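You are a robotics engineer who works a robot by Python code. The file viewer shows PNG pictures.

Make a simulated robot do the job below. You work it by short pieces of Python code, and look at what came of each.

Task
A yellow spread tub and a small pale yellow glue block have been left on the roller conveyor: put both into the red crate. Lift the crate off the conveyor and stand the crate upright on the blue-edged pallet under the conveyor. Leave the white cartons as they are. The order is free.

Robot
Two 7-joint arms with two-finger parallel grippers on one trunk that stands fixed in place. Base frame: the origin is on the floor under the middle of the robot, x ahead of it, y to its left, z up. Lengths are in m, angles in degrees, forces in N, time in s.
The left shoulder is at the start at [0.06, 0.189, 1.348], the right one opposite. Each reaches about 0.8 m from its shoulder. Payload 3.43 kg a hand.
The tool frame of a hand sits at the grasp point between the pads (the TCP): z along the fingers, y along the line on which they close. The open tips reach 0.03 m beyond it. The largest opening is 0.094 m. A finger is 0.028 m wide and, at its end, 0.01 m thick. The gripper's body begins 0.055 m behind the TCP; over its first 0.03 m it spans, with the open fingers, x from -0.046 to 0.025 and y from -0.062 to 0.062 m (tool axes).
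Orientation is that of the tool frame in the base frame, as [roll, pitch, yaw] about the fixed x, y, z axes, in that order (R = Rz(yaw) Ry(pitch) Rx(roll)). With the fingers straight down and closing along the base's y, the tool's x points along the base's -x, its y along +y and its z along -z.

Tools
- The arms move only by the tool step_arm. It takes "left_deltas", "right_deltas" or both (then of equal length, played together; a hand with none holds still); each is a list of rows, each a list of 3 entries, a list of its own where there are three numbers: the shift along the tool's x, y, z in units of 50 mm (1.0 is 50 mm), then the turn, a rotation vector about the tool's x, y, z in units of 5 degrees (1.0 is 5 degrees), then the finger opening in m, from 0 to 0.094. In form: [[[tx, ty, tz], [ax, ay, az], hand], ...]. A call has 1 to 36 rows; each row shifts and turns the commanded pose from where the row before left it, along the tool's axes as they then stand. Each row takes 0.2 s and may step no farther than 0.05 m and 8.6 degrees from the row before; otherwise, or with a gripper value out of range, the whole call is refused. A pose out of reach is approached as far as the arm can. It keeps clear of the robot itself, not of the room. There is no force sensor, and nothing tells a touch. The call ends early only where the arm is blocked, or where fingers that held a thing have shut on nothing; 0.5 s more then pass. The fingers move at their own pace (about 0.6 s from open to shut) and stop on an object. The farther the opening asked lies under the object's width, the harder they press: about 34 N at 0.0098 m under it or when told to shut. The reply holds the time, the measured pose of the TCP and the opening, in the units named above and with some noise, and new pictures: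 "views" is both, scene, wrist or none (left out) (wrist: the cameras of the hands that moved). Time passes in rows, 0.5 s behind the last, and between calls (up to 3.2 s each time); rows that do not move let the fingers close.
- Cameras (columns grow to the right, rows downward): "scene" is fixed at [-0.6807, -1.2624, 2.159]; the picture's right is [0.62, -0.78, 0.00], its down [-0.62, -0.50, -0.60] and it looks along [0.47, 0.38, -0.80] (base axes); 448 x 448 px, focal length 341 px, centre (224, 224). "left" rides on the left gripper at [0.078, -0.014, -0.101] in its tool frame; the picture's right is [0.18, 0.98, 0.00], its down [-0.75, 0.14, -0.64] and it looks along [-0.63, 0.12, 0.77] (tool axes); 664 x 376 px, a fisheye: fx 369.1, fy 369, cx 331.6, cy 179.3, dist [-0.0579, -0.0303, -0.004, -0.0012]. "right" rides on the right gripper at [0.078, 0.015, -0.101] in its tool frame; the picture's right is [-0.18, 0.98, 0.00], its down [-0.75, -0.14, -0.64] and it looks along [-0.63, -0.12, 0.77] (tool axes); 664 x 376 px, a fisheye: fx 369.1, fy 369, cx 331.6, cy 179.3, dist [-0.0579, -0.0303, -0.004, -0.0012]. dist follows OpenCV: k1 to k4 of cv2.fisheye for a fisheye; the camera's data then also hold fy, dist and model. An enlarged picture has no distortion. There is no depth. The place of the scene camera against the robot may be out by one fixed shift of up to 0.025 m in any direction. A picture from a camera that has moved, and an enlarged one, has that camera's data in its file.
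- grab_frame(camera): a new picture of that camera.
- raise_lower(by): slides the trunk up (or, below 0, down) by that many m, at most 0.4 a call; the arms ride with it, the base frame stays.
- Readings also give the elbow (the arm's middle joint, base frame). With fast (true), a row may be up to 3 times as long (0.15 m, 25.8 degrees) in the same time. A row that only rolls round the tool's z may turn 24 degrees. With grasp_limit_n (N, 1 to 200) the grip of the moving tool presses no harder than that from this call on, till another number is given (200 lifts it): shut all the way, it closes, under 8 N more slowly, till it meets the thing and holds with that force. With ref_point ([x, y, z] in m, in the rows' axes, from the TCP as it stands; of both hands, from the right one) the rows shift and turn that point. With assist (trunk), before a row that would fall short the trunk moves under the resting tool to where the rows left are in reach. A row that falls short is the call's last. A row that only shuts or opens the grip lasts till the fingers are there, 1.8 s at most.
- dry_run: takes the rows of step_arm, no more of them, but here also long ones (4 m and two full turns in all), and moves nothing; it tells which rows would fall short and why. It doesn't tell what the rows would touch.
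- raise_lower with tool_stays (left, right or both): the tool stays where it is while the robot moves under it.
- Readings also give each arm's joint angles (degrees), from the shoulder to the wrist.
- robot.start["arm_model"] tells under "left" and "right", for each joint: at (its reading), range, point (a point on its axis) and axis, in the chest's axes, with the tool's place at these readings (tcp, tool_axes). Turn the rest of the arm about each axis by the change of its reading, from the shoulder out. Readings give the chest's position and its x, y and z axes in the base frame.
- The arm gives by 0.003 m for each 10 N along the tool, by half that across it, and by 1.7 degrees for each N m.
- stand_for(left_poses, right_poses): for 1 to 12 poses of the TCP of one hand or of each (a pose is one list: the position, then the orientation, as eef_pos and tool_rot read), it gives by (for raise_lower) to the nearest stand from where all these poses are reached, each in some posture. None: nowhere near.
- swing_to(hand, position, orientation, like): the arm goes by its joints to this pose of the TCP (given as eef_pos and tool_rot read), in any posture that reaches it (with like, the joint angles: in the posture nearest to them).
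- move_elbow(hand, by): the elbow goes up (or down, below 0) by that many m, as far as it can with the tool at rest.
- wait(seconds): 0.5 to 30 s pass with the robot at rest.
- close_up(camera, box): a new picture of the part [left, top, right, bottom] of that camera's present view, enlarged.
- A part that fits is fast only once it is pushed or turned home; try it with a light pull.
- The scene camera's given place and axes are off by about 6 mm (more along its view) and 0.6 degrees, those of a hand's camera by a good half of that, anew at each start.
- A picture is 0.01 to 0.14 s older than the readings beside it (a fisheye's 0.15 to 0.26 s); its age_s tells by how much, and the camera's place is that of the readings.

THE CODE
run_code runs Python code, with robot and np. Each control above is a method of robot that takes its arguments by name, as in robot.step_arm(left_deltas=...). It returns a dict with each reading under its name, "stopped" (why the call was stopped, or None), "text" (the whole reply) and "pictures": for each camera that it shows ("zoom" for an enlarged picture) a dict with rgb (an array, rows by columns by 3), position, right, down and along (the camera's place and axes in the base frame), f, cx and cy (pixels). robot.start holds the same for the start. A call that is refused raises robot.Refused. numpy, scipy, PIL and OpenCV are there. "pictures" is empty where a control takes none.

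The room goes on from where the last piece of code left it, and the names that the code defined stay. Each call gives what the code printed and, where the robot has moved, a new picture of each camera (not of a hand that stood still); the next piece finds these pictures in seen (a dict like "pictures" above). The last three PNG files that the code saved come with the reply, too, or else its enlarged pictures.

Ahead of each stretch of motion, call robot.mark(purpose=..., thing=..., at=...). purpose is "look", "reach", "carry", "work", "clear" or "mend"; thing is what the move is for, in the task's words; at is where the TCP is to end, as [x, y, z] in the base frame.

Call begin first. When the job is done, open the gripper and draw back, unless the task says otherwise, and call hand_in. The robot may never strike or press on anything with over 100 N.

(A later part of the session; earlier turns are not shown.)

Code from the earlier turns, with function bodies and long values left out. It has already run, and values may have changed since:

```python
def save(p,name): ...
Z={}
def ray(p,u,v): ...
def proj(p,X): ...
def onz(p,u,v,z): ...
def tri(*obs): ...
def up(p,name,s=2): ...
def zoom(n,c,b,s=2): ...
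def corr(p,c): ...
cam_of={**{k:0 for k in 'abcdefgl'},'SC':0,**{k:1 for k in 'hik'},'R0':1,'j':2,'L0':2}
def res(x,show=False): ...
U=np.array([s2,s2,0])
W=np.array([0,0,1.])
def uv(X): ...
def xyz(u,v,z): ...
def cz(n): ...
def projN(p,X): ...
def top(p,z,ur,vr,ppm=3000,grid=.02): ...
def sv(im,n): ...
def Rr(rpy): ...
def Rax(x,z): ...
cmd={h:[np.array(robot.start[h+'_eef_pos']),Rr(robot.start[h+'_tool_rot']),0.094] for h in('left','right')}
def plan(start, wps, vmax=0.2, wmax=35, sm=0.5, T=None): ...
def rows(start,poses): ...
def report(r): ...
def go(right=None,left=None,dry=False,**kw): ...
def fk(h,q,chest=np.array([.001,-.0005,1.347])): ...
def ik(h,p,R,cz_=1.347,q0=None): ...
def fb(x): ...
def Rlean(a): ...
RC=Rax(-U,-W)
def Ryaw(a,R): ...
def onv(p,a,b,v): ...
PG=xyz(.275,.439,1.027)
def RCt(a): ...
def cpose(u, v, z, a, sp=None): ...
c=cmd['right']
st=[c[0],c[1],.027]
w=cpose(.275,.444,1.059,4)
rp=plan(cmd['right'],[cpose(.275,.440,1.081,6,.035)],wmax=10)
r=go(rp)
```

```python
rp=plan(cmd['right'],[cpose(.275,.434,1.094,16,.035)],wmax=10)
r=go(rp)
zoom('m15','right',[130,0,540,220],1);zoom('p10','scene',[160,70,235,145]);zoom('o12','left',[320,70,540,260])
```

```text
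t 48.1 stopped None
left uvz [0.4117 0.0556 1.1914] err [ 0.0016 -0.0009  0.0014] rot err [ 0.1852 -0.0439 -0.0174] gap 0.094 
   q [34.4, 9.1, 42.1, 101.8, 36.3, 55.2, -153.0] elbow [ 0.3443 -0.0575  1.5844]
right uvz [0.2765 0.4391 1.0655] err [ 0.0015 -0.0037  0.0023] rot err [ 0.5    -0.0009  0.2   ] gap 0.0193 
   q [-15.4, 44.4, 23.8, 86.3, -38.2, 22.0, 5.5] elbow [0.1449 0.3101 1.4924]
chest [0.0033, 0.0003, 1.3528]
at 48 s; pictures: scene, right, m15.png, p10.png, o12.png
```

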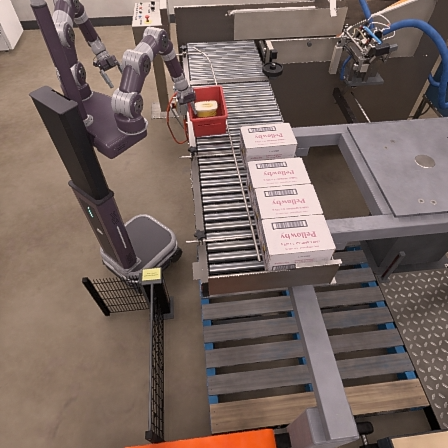

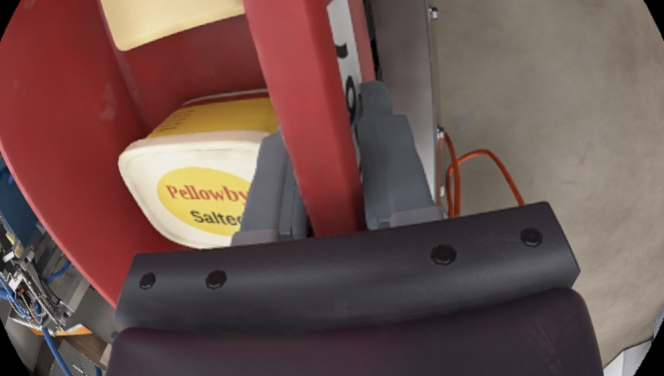

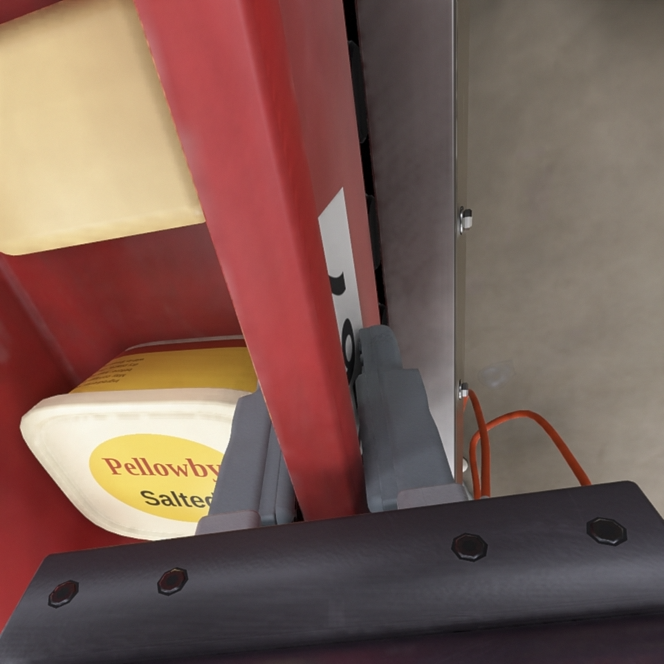

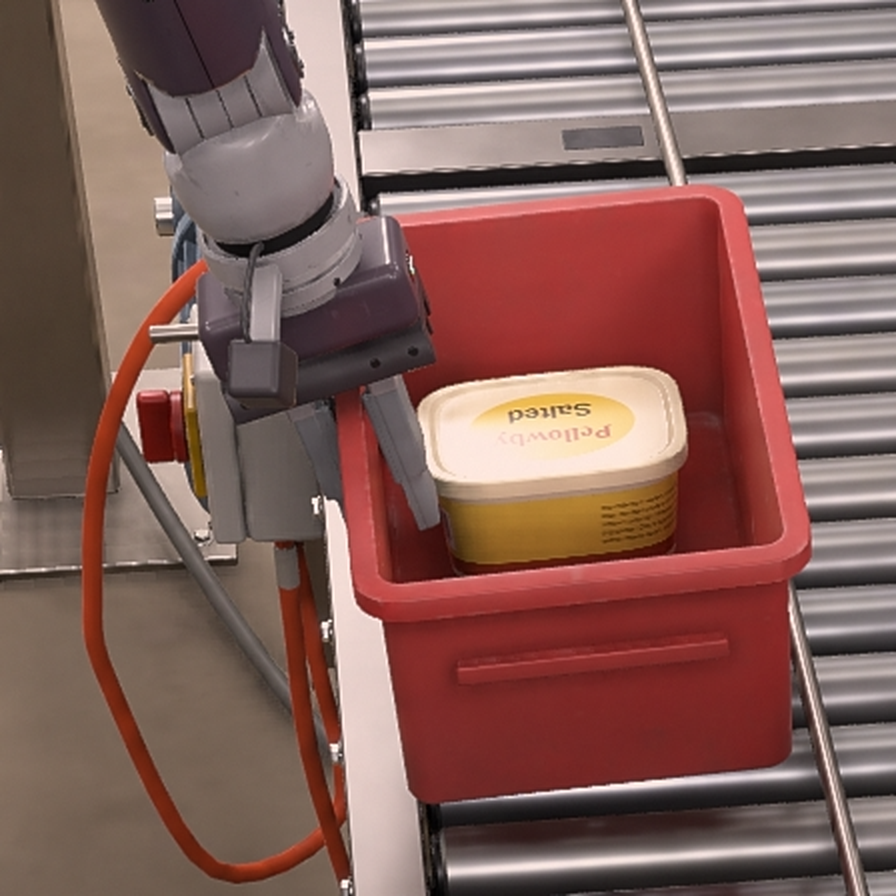

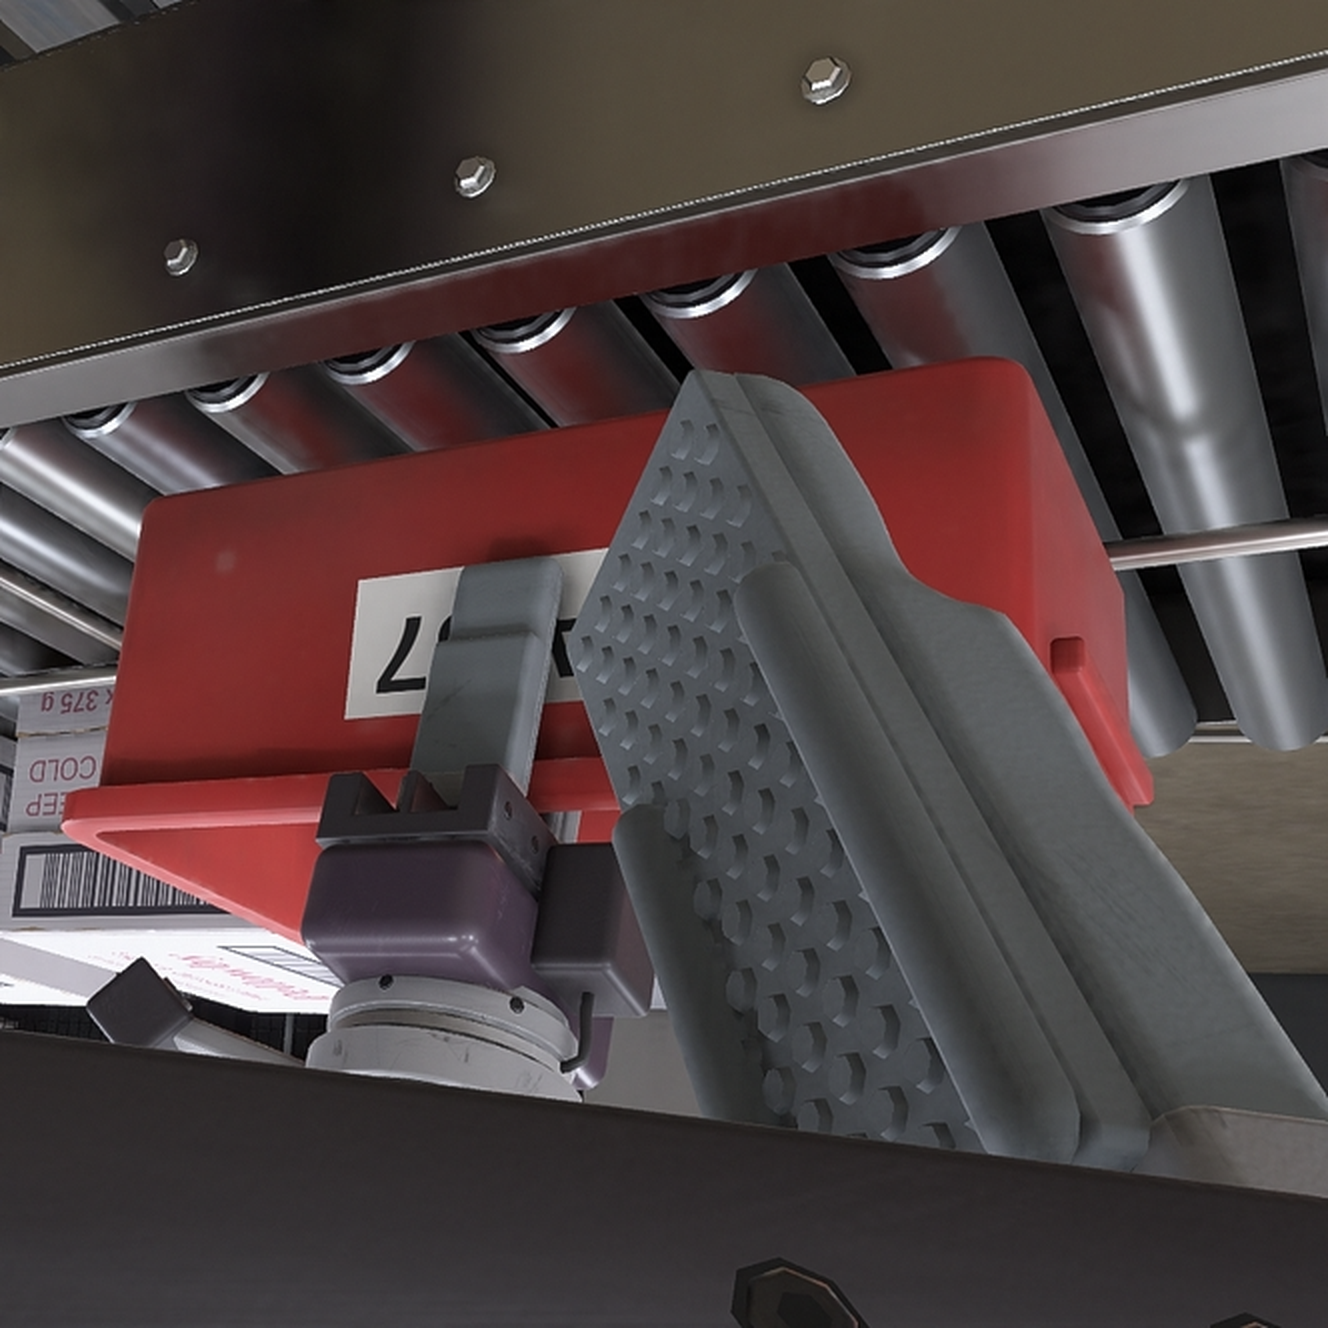

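```python
cam_of.update({k:0 for k in Z if k.startswith('p')})
print('far knob',uv(onz(cz('p4'),208/2,170/2,1.016)),'far rod end',uv(onz(cz('p4'),30/2,272/2,.963)))
def cp(u,v,z,yaw,a=14.3,g=0.,sp=None):
    R=Ryaw(-yaw,RCt(a));w=(xyz(u,v,z)+R.apply([0,0,.032]),R,g)
    return w if sp is None else w+(sp,)
def swing(z0,z1,r0=.411,r1=.435,p1=87):
    o=[]
    for f in np.linspace(0,1,10)[1:]:
        ph=np.radians(p1*f);rr=r0+(r1-r0)*f
        o.append(cp(-.091+rr*np.cos(ph),.176+rr*np.sin(ph),z0+(z1-z0)*f,90*f))
    return o
out=cp(.32,.176,1.16,0)
rp=plan(cmd['right'],[cp(.28,.39,1.12,0),out],vmax=.11,sm=.8)
go(rp,dry=True)
q=np.array(r['right_joint angles'])
q,e,pp=ik('right',out[0],out[1],1.353,q);print(q.round(0),uv(pp[3]))
for w in swing(.29,.285)+[cp(-.068,.61,.235,90),cp(-.068,.61,.32,90,5)]:
    q,e,pp=ik('right',w[0],w[1],.483,q);print(uv(w[0]),q.round(0),round(e,2),'j3',uv(pp[2]),'elbow',uv(pp[3]))
go([list(out)]+[list(w) for w in swing(1.16,1.155)]+[list(cp(-.068,.61,1.1,90))],dry=True)
```

```text
far knob [0.5521 0.4262 1.016 ] far rod end [0.5558 0.3294 0.963 ]
every row is in reach
[-51.  35.  22.  92. -25.  35.  27.] [0.1512 0.1504 1.541 ]
[0.3154 0.2532 0.2584] [-41.  36.  22.  91. -25.  36.  27.] 0.0 j3 [0.0016 0.1815 0.6128] elbow [0.1535 0.1917 0.6693]
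[0.2992 0.3213 0.2579] [-31.  36.  21.  90. -24.  36.  27.] 0.0 j3 [0.0005 0.1973 0.6118] elbow [0.1488 0.233  0.6676]
[0.2715 0.386  0.2573] [-22.  37.  21.  90. -24.  37.  27.] 0.0 j3 [-0.0034  0.2129  0.6109] elbow [0.1371 0.2732 0.6659]
[0.2332 0.4455 0.2568] [-12.  37.  21.  89. -24.  37.  27.] 0.0 j3 [-0.0098  0.2277  0.6099] elbow [0.1186 0.311  0.6641]
[0.185  0.4981 0.2562] [ -2.  38.  21.  88. -24.  37.  27.] 0.0 j3 [-0.0189  0.2415  0.609 ] elbow [0.0939 0.3455 0.6623]
[0.1284 0.5421 0.2557] [  7.  38.  20.  88. -23.  38.  27.] 0.0 j3 [-0.0303  0.2536  0.608 ] elbow [0.0636 0.3754 0.6605]
[0.0648 0.5761 0.2551] [ 17.  39.  20.  87. -23.  38.  27.] 0.0 j3 [-0.0437  0.2638  0.6069] elbow [0.0284 0.3998 0.6587]
[-0.004   0.5992  0.2545] [ 27.  40.  20.  86. -23.  39.  27.] 0.0 j3 [-0.0589  0.2716  0.6059] elbow [-0.0107  0.4181  0.6568]
[-0.0761  0.6104  0.254 ] [ 36.  40.  20.  85. -23.  39.  27.] 0.0 j3 [-0.0754  0.2768  0.6049] elbow [-0.0525  0.4296  0.6549]
[-0.0759  0.61    0.204 ] [ 36.  46.  22.  82. -25.  35.  30.] 0.0 j3 [-0.0735  0.2892  0.5931] elbow [-0.0496  0.4475  0.6202]
[-0.0708  0.61    0.2881] [40. 35. 18. 88. -8. 40. 11.] 0.0 j3 [-0.0827  0.2665  0.6135] elbow [-0.0699  0.4137  0.6808]
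every row is in reach
at 48 s; pictures: scene
```

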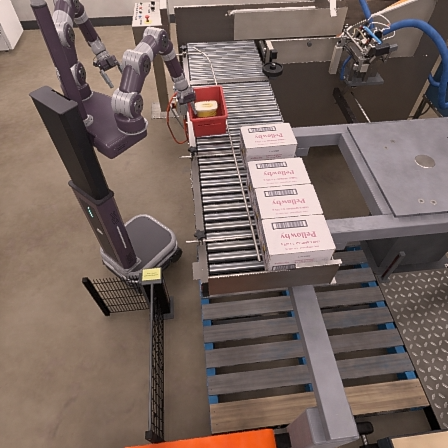

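```python
robot.mark(purpose='carry',thing='red crate',at=list(map(float,cp(-.068,.61,.235,90)[0])))
r=go(rp)
zoom('p11','scene',[100,40,240,180]);zoom('m16','right',[130,0,540,220],1)
```

```text
t 52.6 stopped None
left uvz [0.4133 0.0547 1.1918] err [ 0.0032 -0.0019  0.0018] rot err [-0.0708 -0.0706  0.2   ] gap 0.094 
   q [34.2, 9.2, 42.1, 101.7, 36.4, 55.1, -152.9] elbow [ 0.3438 -0.0581  1.5835]
right uvz [0.3215 0.1805 1.1293] err [ 0.0015 -0.0035  0.0003] rot err [ 0.1    -0.0001  0.1   ] gap 0.0193 
   q [-51.6, 33.6, 24.0, 90.7, -24.7, 35.7, 27.0] elbow [0.1496 0.1489 1.5434]
chest [0.0026, 0.0019, 1.354]
at 53 s; pictures: scene, right, p11.png, m16.png
```

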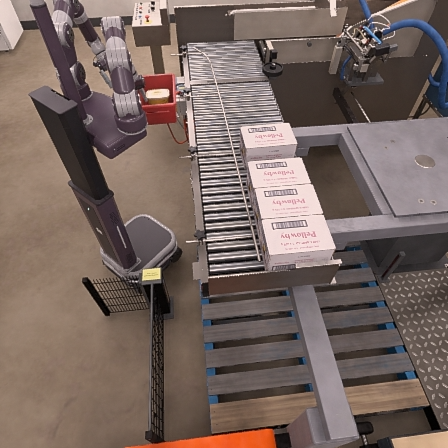

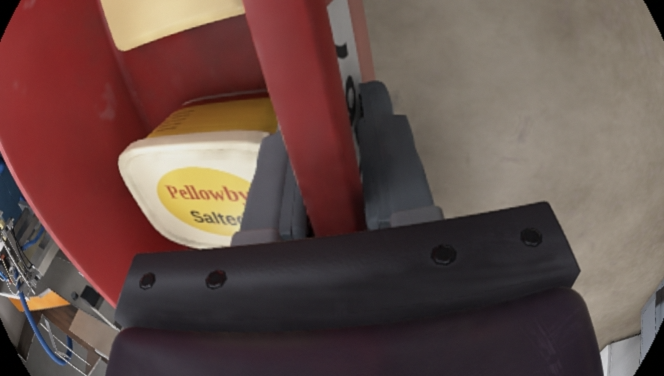

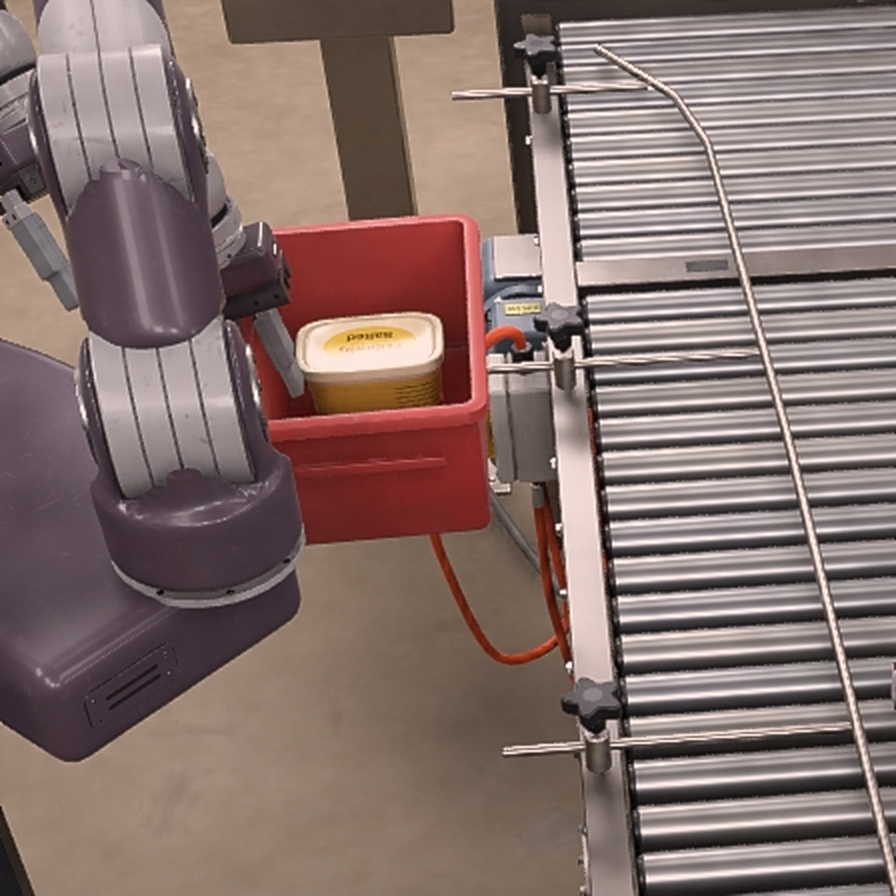

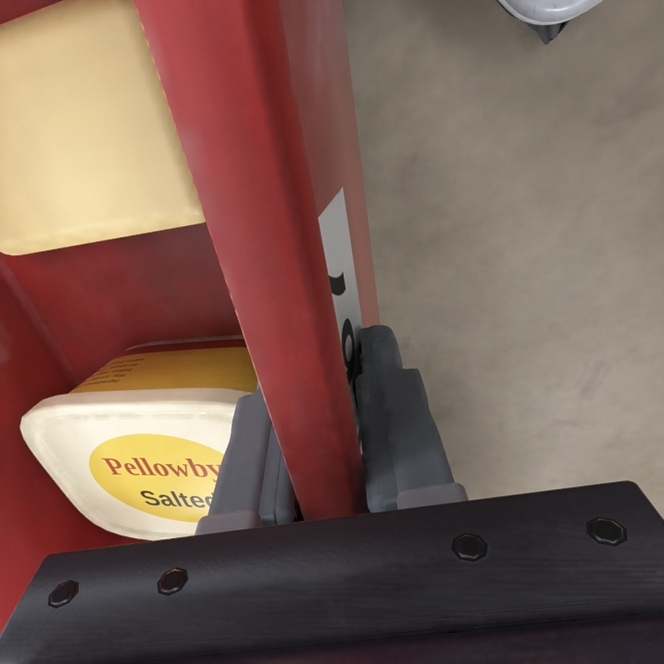

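```python
cam_of['p11']=0
e1=uv(onz(cz('p11'),488/2,400/2,1.166));e2=uv(onz(cz('p11'),477/2,222/2,1.166));print(e1,e2)
def trunk(by):
    r=robot.raise_lower(by=by)
    for h in cmd: cmd[h][0]=cmd[h][0]+by*W
    report(r);return r
if max(e1[1],e2[1])<.38:
    r=trunk(-.4)
    if not r['stopped'] and abs(r['right_finger_gap']-.0193)<.002:
        r=trunk(-.3)
    zoom('p12','scene',[60,150,230,320]);zoom('o13','left',[100,0,560,240])
```

```text
[0.1873 0.3652 1.166 ] [0.4562 0.3632 1.166 ]
t 60.8 stopped None
left uvz [0.4119 0.0537 0.7913] err [ 0.0018 -0.0029  0.0013] rot err [-0.0708 -0.0706  0.2   ] gap 0.094 
   q [34.2, 9.6, 41.7, 102.0, 36.5, 55.0, -153.1] elbow [ 0.3424 -0.0605  1.1856]
right uvz [0.3211 0.18   0.7308] err [ 0.0011 -0.0039  0.0018] rot err [ 0.0999 -0.1001  0.0999] gap 0.0193 
   q [-51.5, 33.1, 25.4, 89.6, -24.5, 35.9, 26.8] elbow [0.1465 0.1485 1.1416]
chest [0.002, 0.0017, 0.957]
t 65.1 stopped None
left uvz [0.4124 0.0554 0.492 ] err [ 0.0023 -0.0011  0.002 ] rot err [-0.0708 -0.0706  0.2   ] gap 0.094 
   q [34.2, 9.4, 42.6, 101.2, 36.5, 55.0, -153.0] elbow [ 0.3487 -0.0607  0.8846]
right uvz [0.3207 0.1791 0.4314] err [ 0.0007 -0.0048  0.0024] rot err [ 0.1    -0.0001  0.1   ] gap 0.0193 
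   q [-51.6, 33.2, 25.7, 89.4, -24.7, 35.9, 27.0] elbow [0.149  0.1462 0.8418]
chest [0.0007, 0.0004, 0.6561]
at 65 s; pictures: scene, right, left, p12.png, o13.png
```

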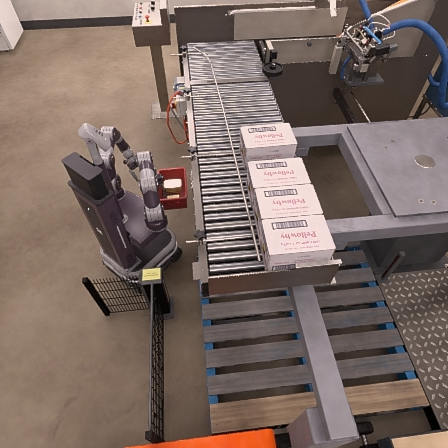

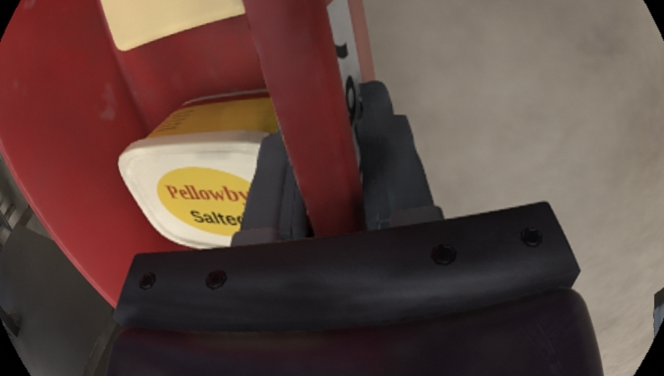

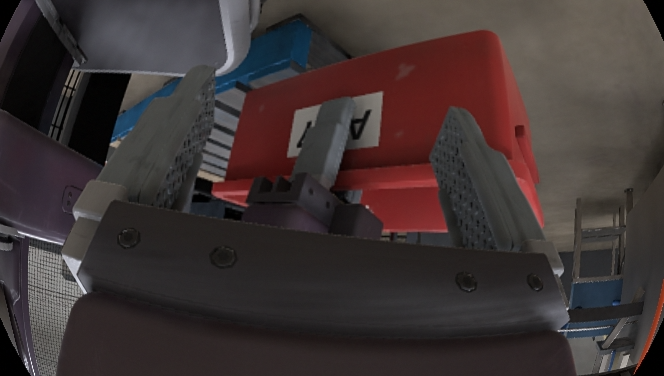

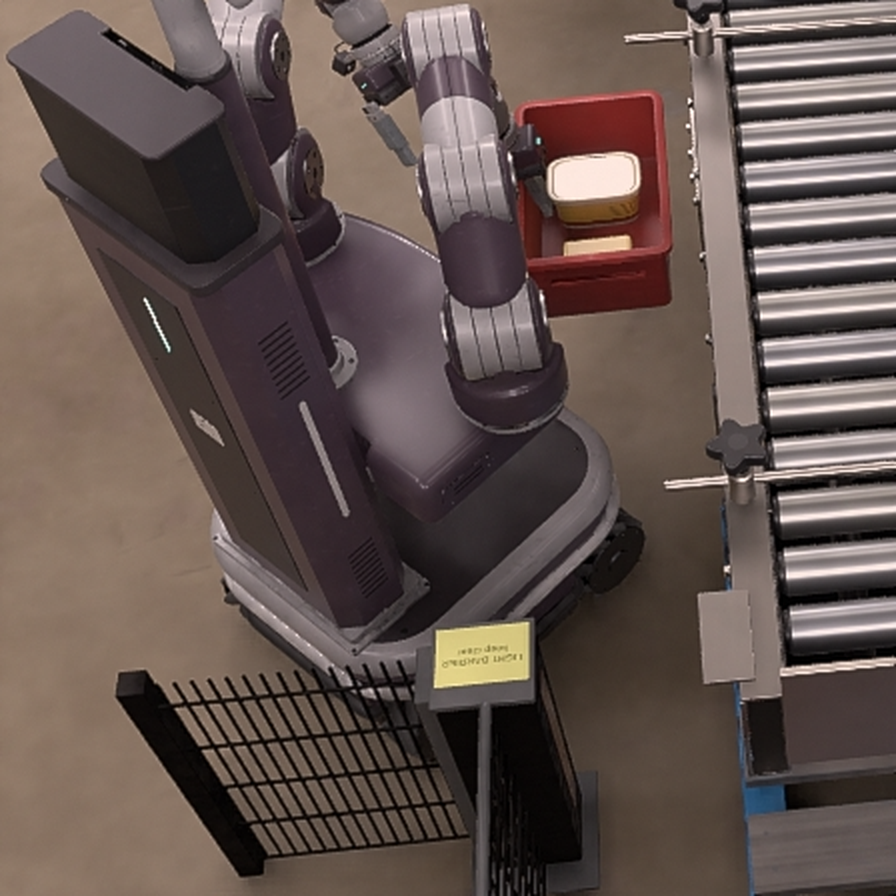

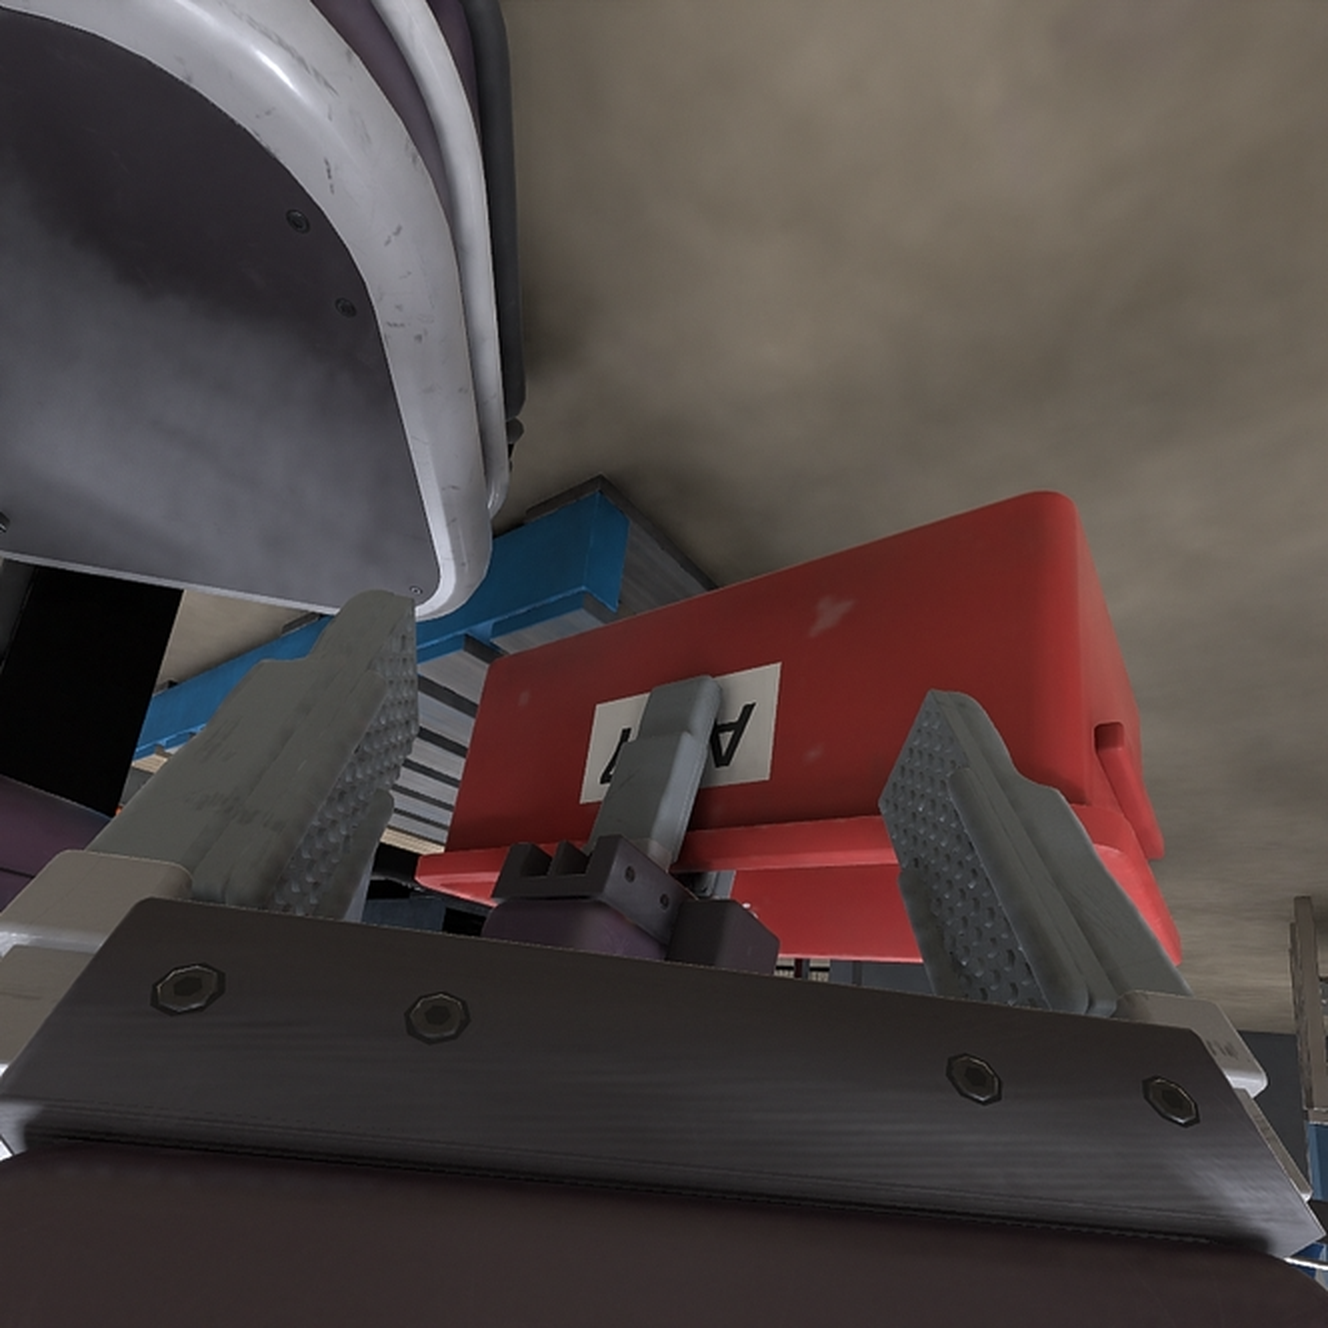

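```python
o=Z['o13'];print(o['position'])
print('floor corner',uv(onz(o,603/2,476/2,0)))
for v_ in(.39,.397): print('top corner',onv(o,584/2,612/2,v_),onv(o,491/2,641/2,v_),onv(o,462/2,650/2,v_))
for p,zs in[((470,400),(.22,.2)),((500,400),(.17,.14)),((523,380),(.12,.08))]: print([onz(o,p[0]/2,p[1]/2,z) for z in zs])
print('crate corner',onz(o,489/2,665/2,.349))
zoom('o14','left',[230,0,340,110])
```

```text
[0.316  0.3757 0.5261]
floor corner [0.0152 0.391  0.    ]
top corner [0.0189 0.39   0.1519] [-0.1129  0.39    0.1488] [-0.1603  0.39    0.1476]
top corner [0.0113 0.397  0.1459] [-0.1226  0.397   0.1427] [-0.1708  0.397   0.1415]
[array([0.2283, 0.0382, 0.22  ]), array([0.2225, 0.0161, 0.2   ])]
[array([ 0.232 , -0.0122,  0.17  ]), array([ 0.2249, -0.0448,  0.14  ])]
[array([ 0.2365, -0.0459,  0.12  ]), array([ 0.2287, -0.0874,  0.08  ])]
crate corner [0.2565 0.006  0.349 ]
at 65 s; pictures: o14.png
```

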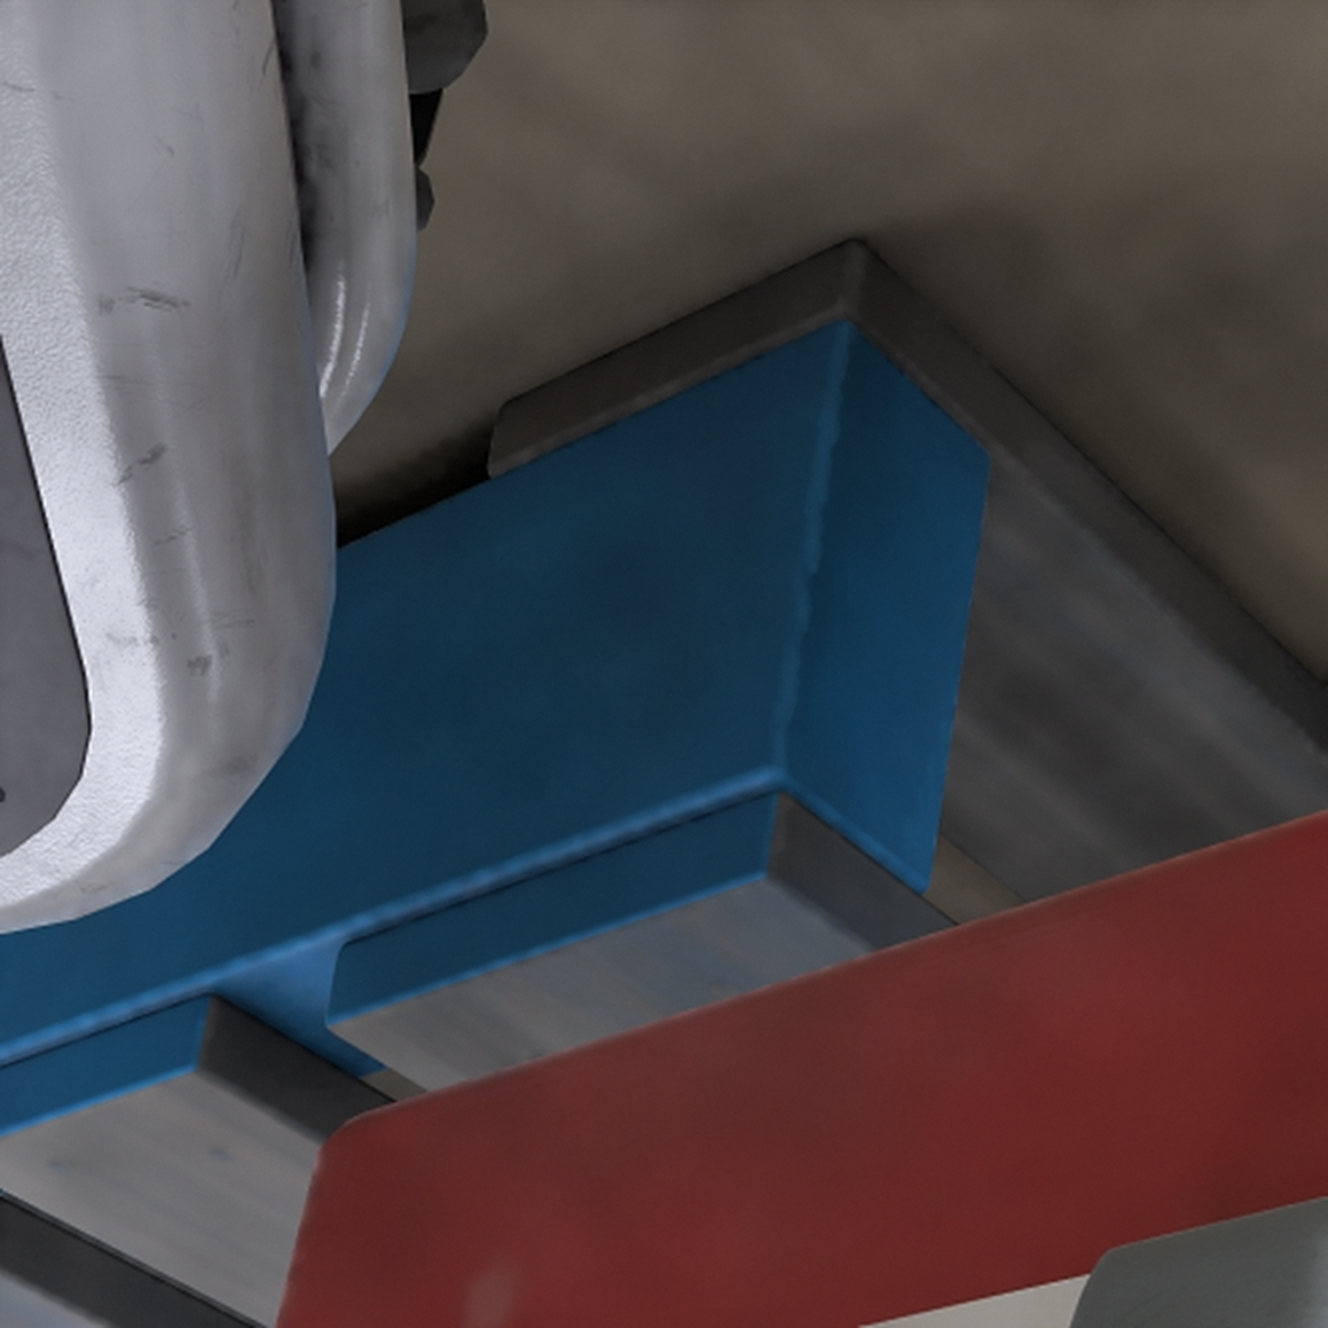

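```python
o=Z['o14'];fc=uv(onz(o,857/2,238/2,0));print(fc,onv(o,766/2,876/2,fc[1]+.006))
r=trunk(-.15)
if not r['stopped'] and abs(r['right_finger_gap']-.0193)<.002:
    rp=plan(cmd['right'],swing(.312,.297,r1=.44),vmax=.13,wmax=20,sm=1.)
    print(len(rp))
    d=go(rp,dry=True)
    if 'every row' in d['text']:
        r=go(rp)
        zoom('o15','left',[200,70,360,220]);zoom('m17','right',[130,0,600,220],1)
```

```text
[0.0154 0.3884 0.    ] [0.011  0.3944 0.1434]
t 67.7 stopped None
left uvz [0.4096 0.0561 0.3411] err [-0.0006 -0.0004  0.0011] rot err [-0.0708 -0.0706  0.2   ] gap 0.094 
   q [34.2, 9.3, 42.8, 101.2, 36.5, 54.9, -153.1] elbow [ 0.348  -0.0556  0.7333]
right uvz [0.3198 0.1791 0.28  ] err [-0.0002 -0.0048  0.001 ] rot err [ 0.2    -0.0002  0.1   ] gap 0.0193 
   q [-51.5, 33.0, 26.1, 89.1, -24.5, 35.8, 26.8] elbow [0.1469 0.1476 0.6929]
chest [0.0002, 0.0011, 0.5084]
30
every row is in reach
t 74.5 stopped None
left uvz [0.4107 0.0547 0.3407] err [ 0.0006 -0.0018  0.0007] rot err [0.0708 0.0706 0.1   ] gap 0.094 
   q [34.2, 9.4, 42.9, 101.2, 36.6, 54.8, -153.2] elbow [ 0.3462 -0.0571  0.7347]
right uvz [-0.074   0.6128  0.2689] err [ 0.0018 -0.0025  0.0029] rot err [-0.3993  0.4007  0.2014] gap 0.0193 
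   q [36.3, 38.3, 25.4, 81.5, -22.7, 38.5, 26.9] elbow [-0.0535  0.4301  0.6733]
chest [0.0011, -0.0006, 0.5075]
at 75 s; pictures: scene, right, left, o15.png, m17.png
```

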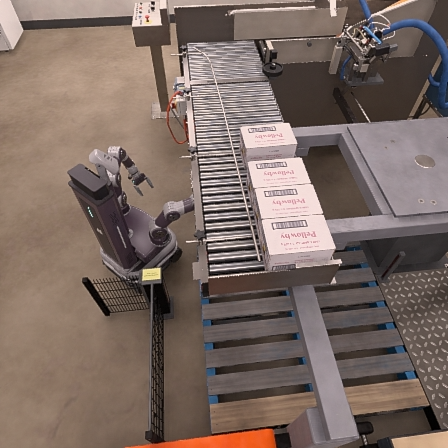

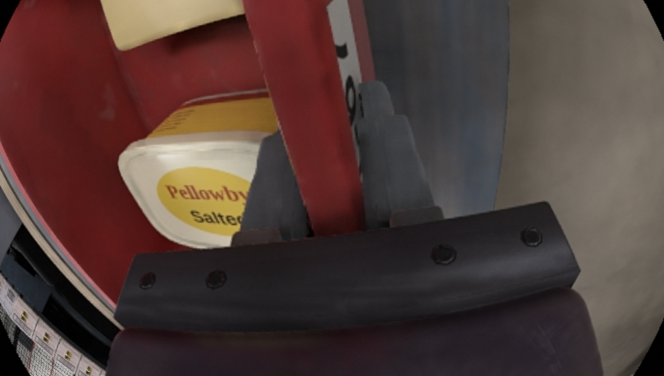

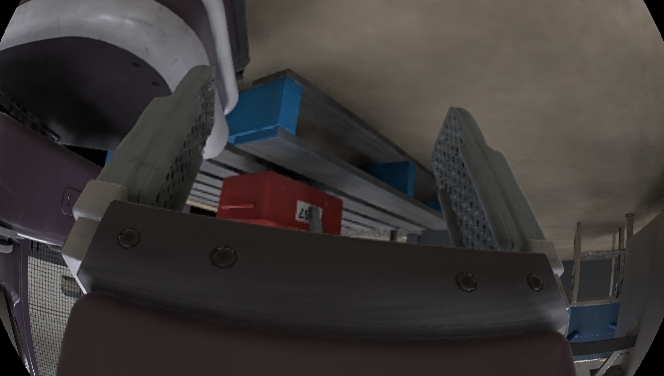

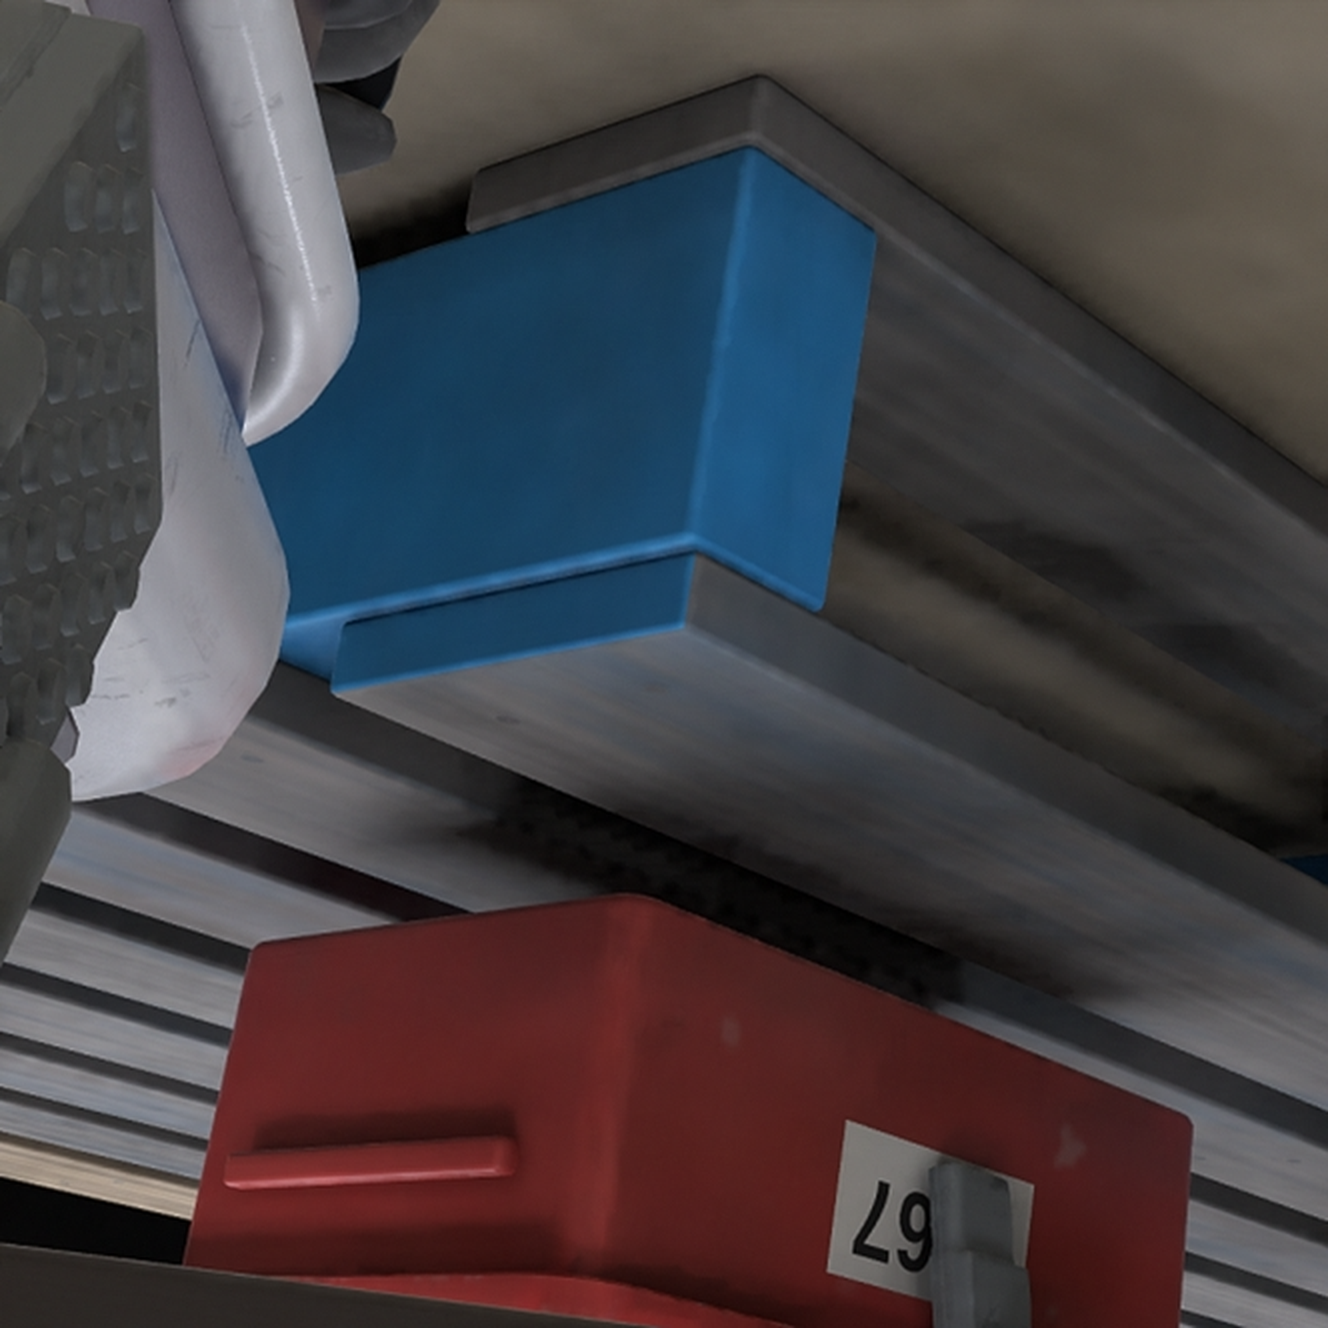

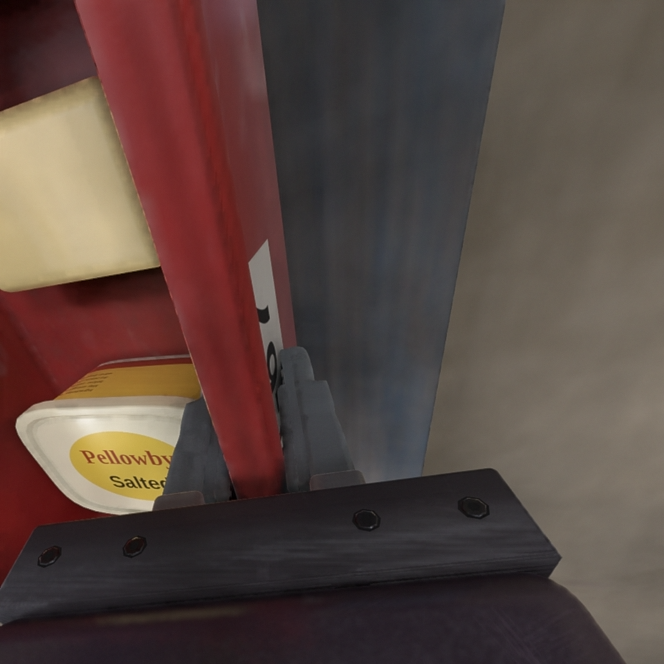

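```python
o=Z['o15']
for a,b in[((766,876),(685,627)),((327,1023),(332,694)),((857,238),(760,73))]:
    X,e=tri((Z['o14'],a[0]/2,a[1]/2),(o,b[0]/2,b[1]/2));print(uv(X),e)
fc=uv(onz(o,760/2,73/2,0));print(fc,onv(o,685/2,627/2,fc[1]+.006))
def onu(p,a,b,u):
    oo,d=ray(p,a,b);return uv(oo+d*(u-oo@U)/(d@U))
print('board edge, right cam',uv(onz(Z['m17'],460,250,.144)))
print('finger tip',onu(o,945/2,1161/2,-.074-.0075+.0097+.007))
print('end bottom',[onv(o,a/2,b/2,.6128-.146) for a,b in[(280,939),(580,897)]])
print('side bottom',[onu(o,a/2,b/2,-.076) for a,b in[(700,914),(1150,1097)]])
print(uv(cmd['right'][0]),uv(cp(-.068,.6154,.297,90)[0]))
```

```text
[0.0127 0.3925 0.1449] [0.0002 0.0002]
[-0.1143  0.389   0.147 ] [0.0003 0.0003]
[ 0.0109  0.3912 -0.0043] [0.0009 0.0009]
[0.0157 0.3857 0.    ] [0.0134 0.3917 0.1453]
board edge, right cam [0.0099 0.5923 0.144 ]
finger tip [-0.0648  0.6007  0.2285]
end bottom [array([-0.2266,  0.4668,  0.1844]), array([-0.0943,  0.4668,  0.1817])]
side bottom [array([-0.076 ,  0.4955,  0.1797]), array([-0.076 ,  0.7158,  0.1812])]
[-0.0759  0.6154  0.266 ] [-0.0759  0.6154  0.266 ]
at 75 s; pictures: none, as the robot has not moved
```

```python
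rp=plan(cmd['right'],[cp(-.068,.6154,.268,90,sp=.05),cp(-.068,.6154,.2565,90,a=13.3,sp=.025)])
r=go(rp)
zoom('o16','left',[200,70,360,220]);zoom('m18','right',[130,0,600,220],1)
```

```text
t 76.4 stopped None
left uvz [0.4108 0.0544 0.3405] err [ 0.0007 -0.0021  0.0005] rot err [-0.0707 -0.0707 -0.    ] gap 0.094 
   q [34.2, 9.5, 42.9, 101.1, 36.6, 54.8, -153.2] elbow [ 0.3462 -0.0571  0.7347]
right uvz [-0.0726  0.6134  0.2301] err [ 0.0027 -0.002   0.0047] rot err [ 0.2    -0.2     0.0003] gap 0.0193 
   q [36.4, 43.8, 26.4, 78.4, -23.2, 35.9, 27.9] elbow [-0.0524  0.4422  0.6425]
chest [0.0007, -0.0001, 0.5078]
at 76 s; pictures: scene, right, o16.png, m18.png
```

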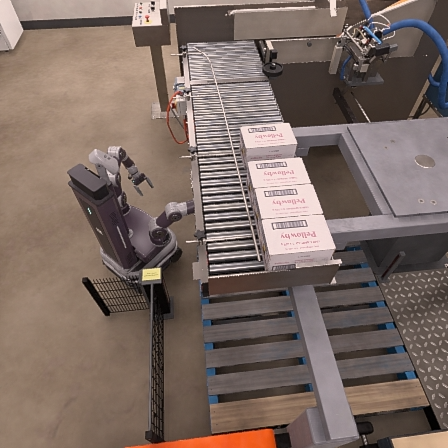

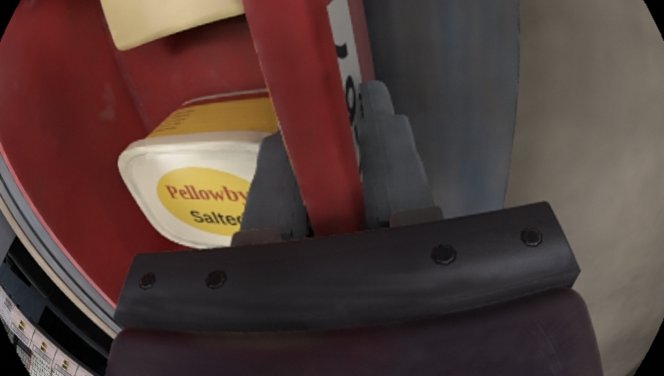

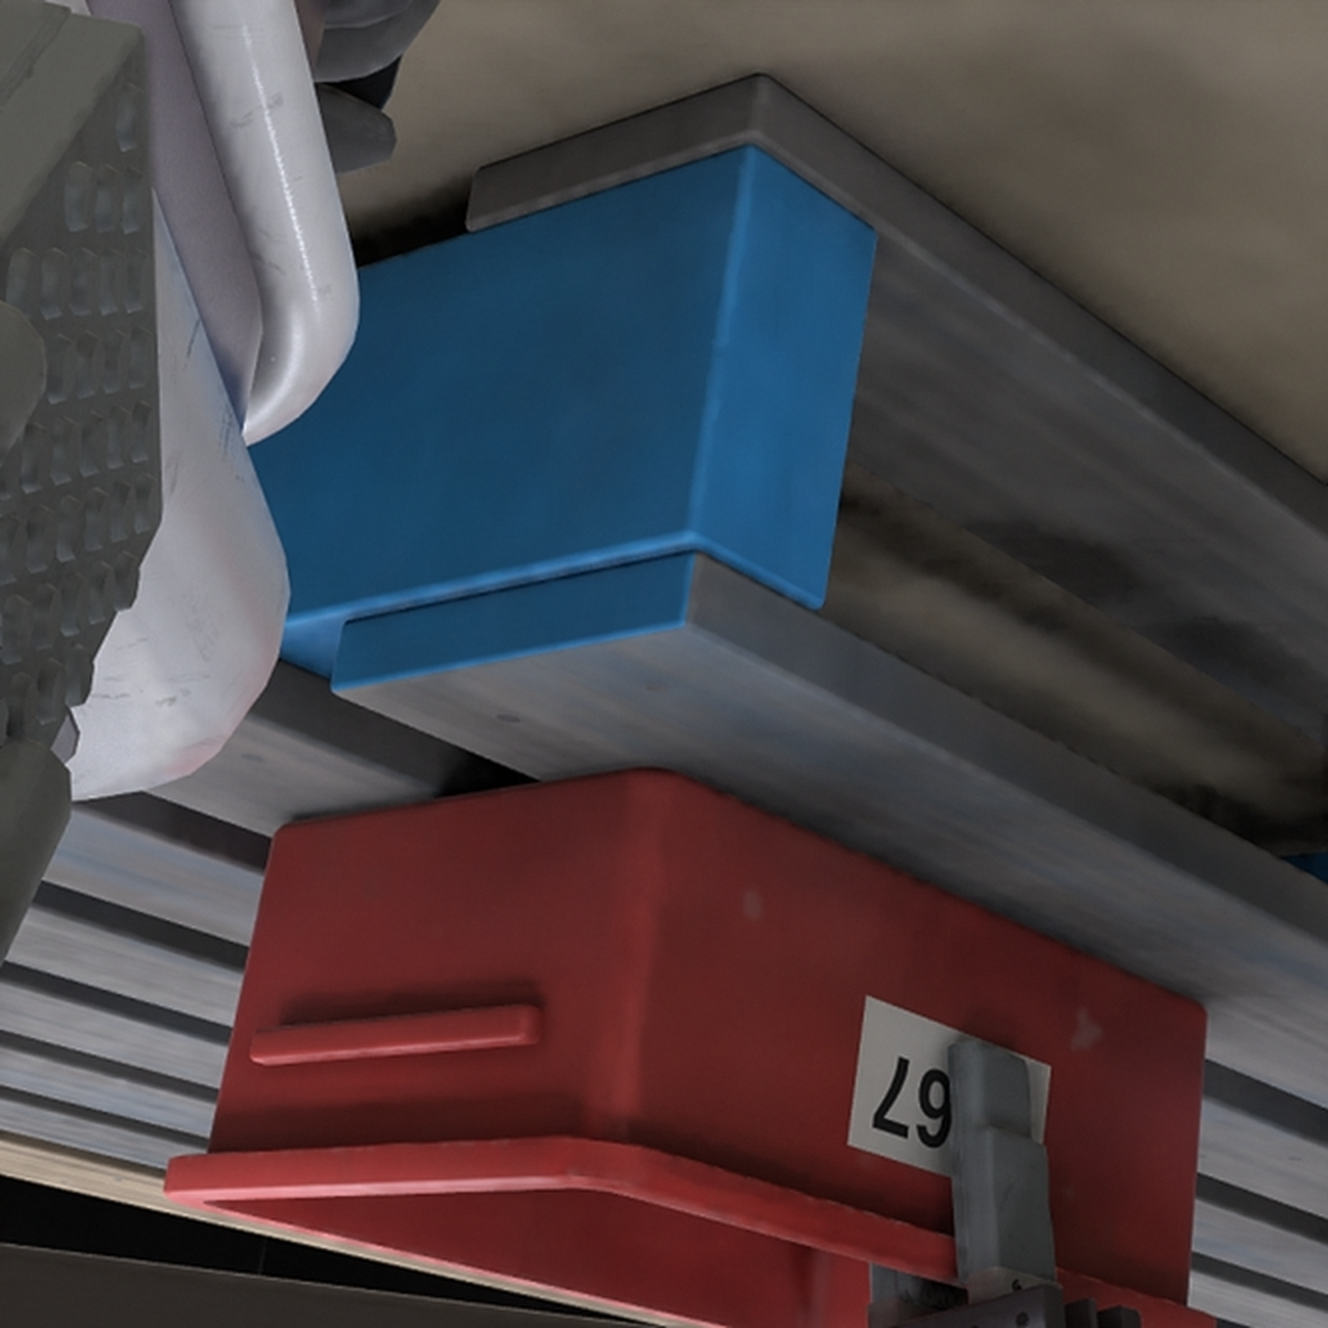

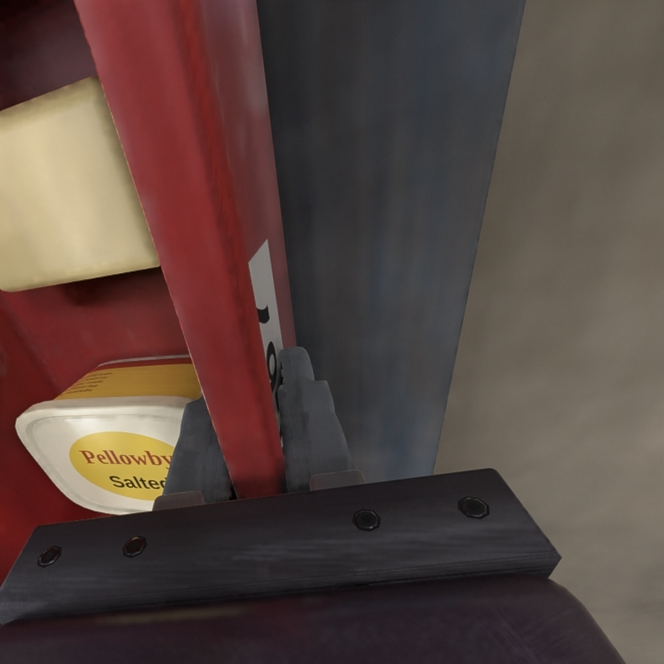

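```python
ph=np.radians(55);END=cp(-.091+.43*np.cos(ph),.176+.43*np.sin(ph),.345,58,a=3,g=.094)
robot.mark(purpose='clear',thing='red crate',at=list(map(float,END[0])))
c=cmd['right'];st=[c[0],c[1],.025]
rp=[st]+plan([c[0],c[1],.025],[cp(-.068,.6154,.262,90,a=4,g=.031),cp(-.066,.6154,.31,90,a=3,g=.036,sp=.08),cp(-.066,.6154,.34,90,a=3,g=.046,sp=.08)],wmax=18)
r=go(rp)
zoom('o17','left',[200,70,360,220],1);zoom('m19','right',[20,0,460,200])
```

```text
t 79.9 stopped None
left uvz [0.4108 0.0544 0.3405] err [ 0.0007 -0.0021  0.0005] rot err [-0.0707 -0.0707 -0.    ] gap 0.094 
   q [34.2, 9.4, 42.9, 101.1, 36.6, 54.8, -153.1] elbow [ 0.3462 -0.0571  0.7347]
right uvz [-0.0657  0.6103  0.3111] err [ 0.002  -0.0051  0.0031] rot err [-0.2003 -0.0995  0.2998] gap 0.0444 
   q [40.2, 32.6, 22.5, 85.4, -4.9, 39.5, 8.4] elbow [-0.0716  0.4093  0.7054]
chest [0.0007, -0.0001, 0.5076]
at 80 s; pictures: scene, right, o17.png, m19.png
```

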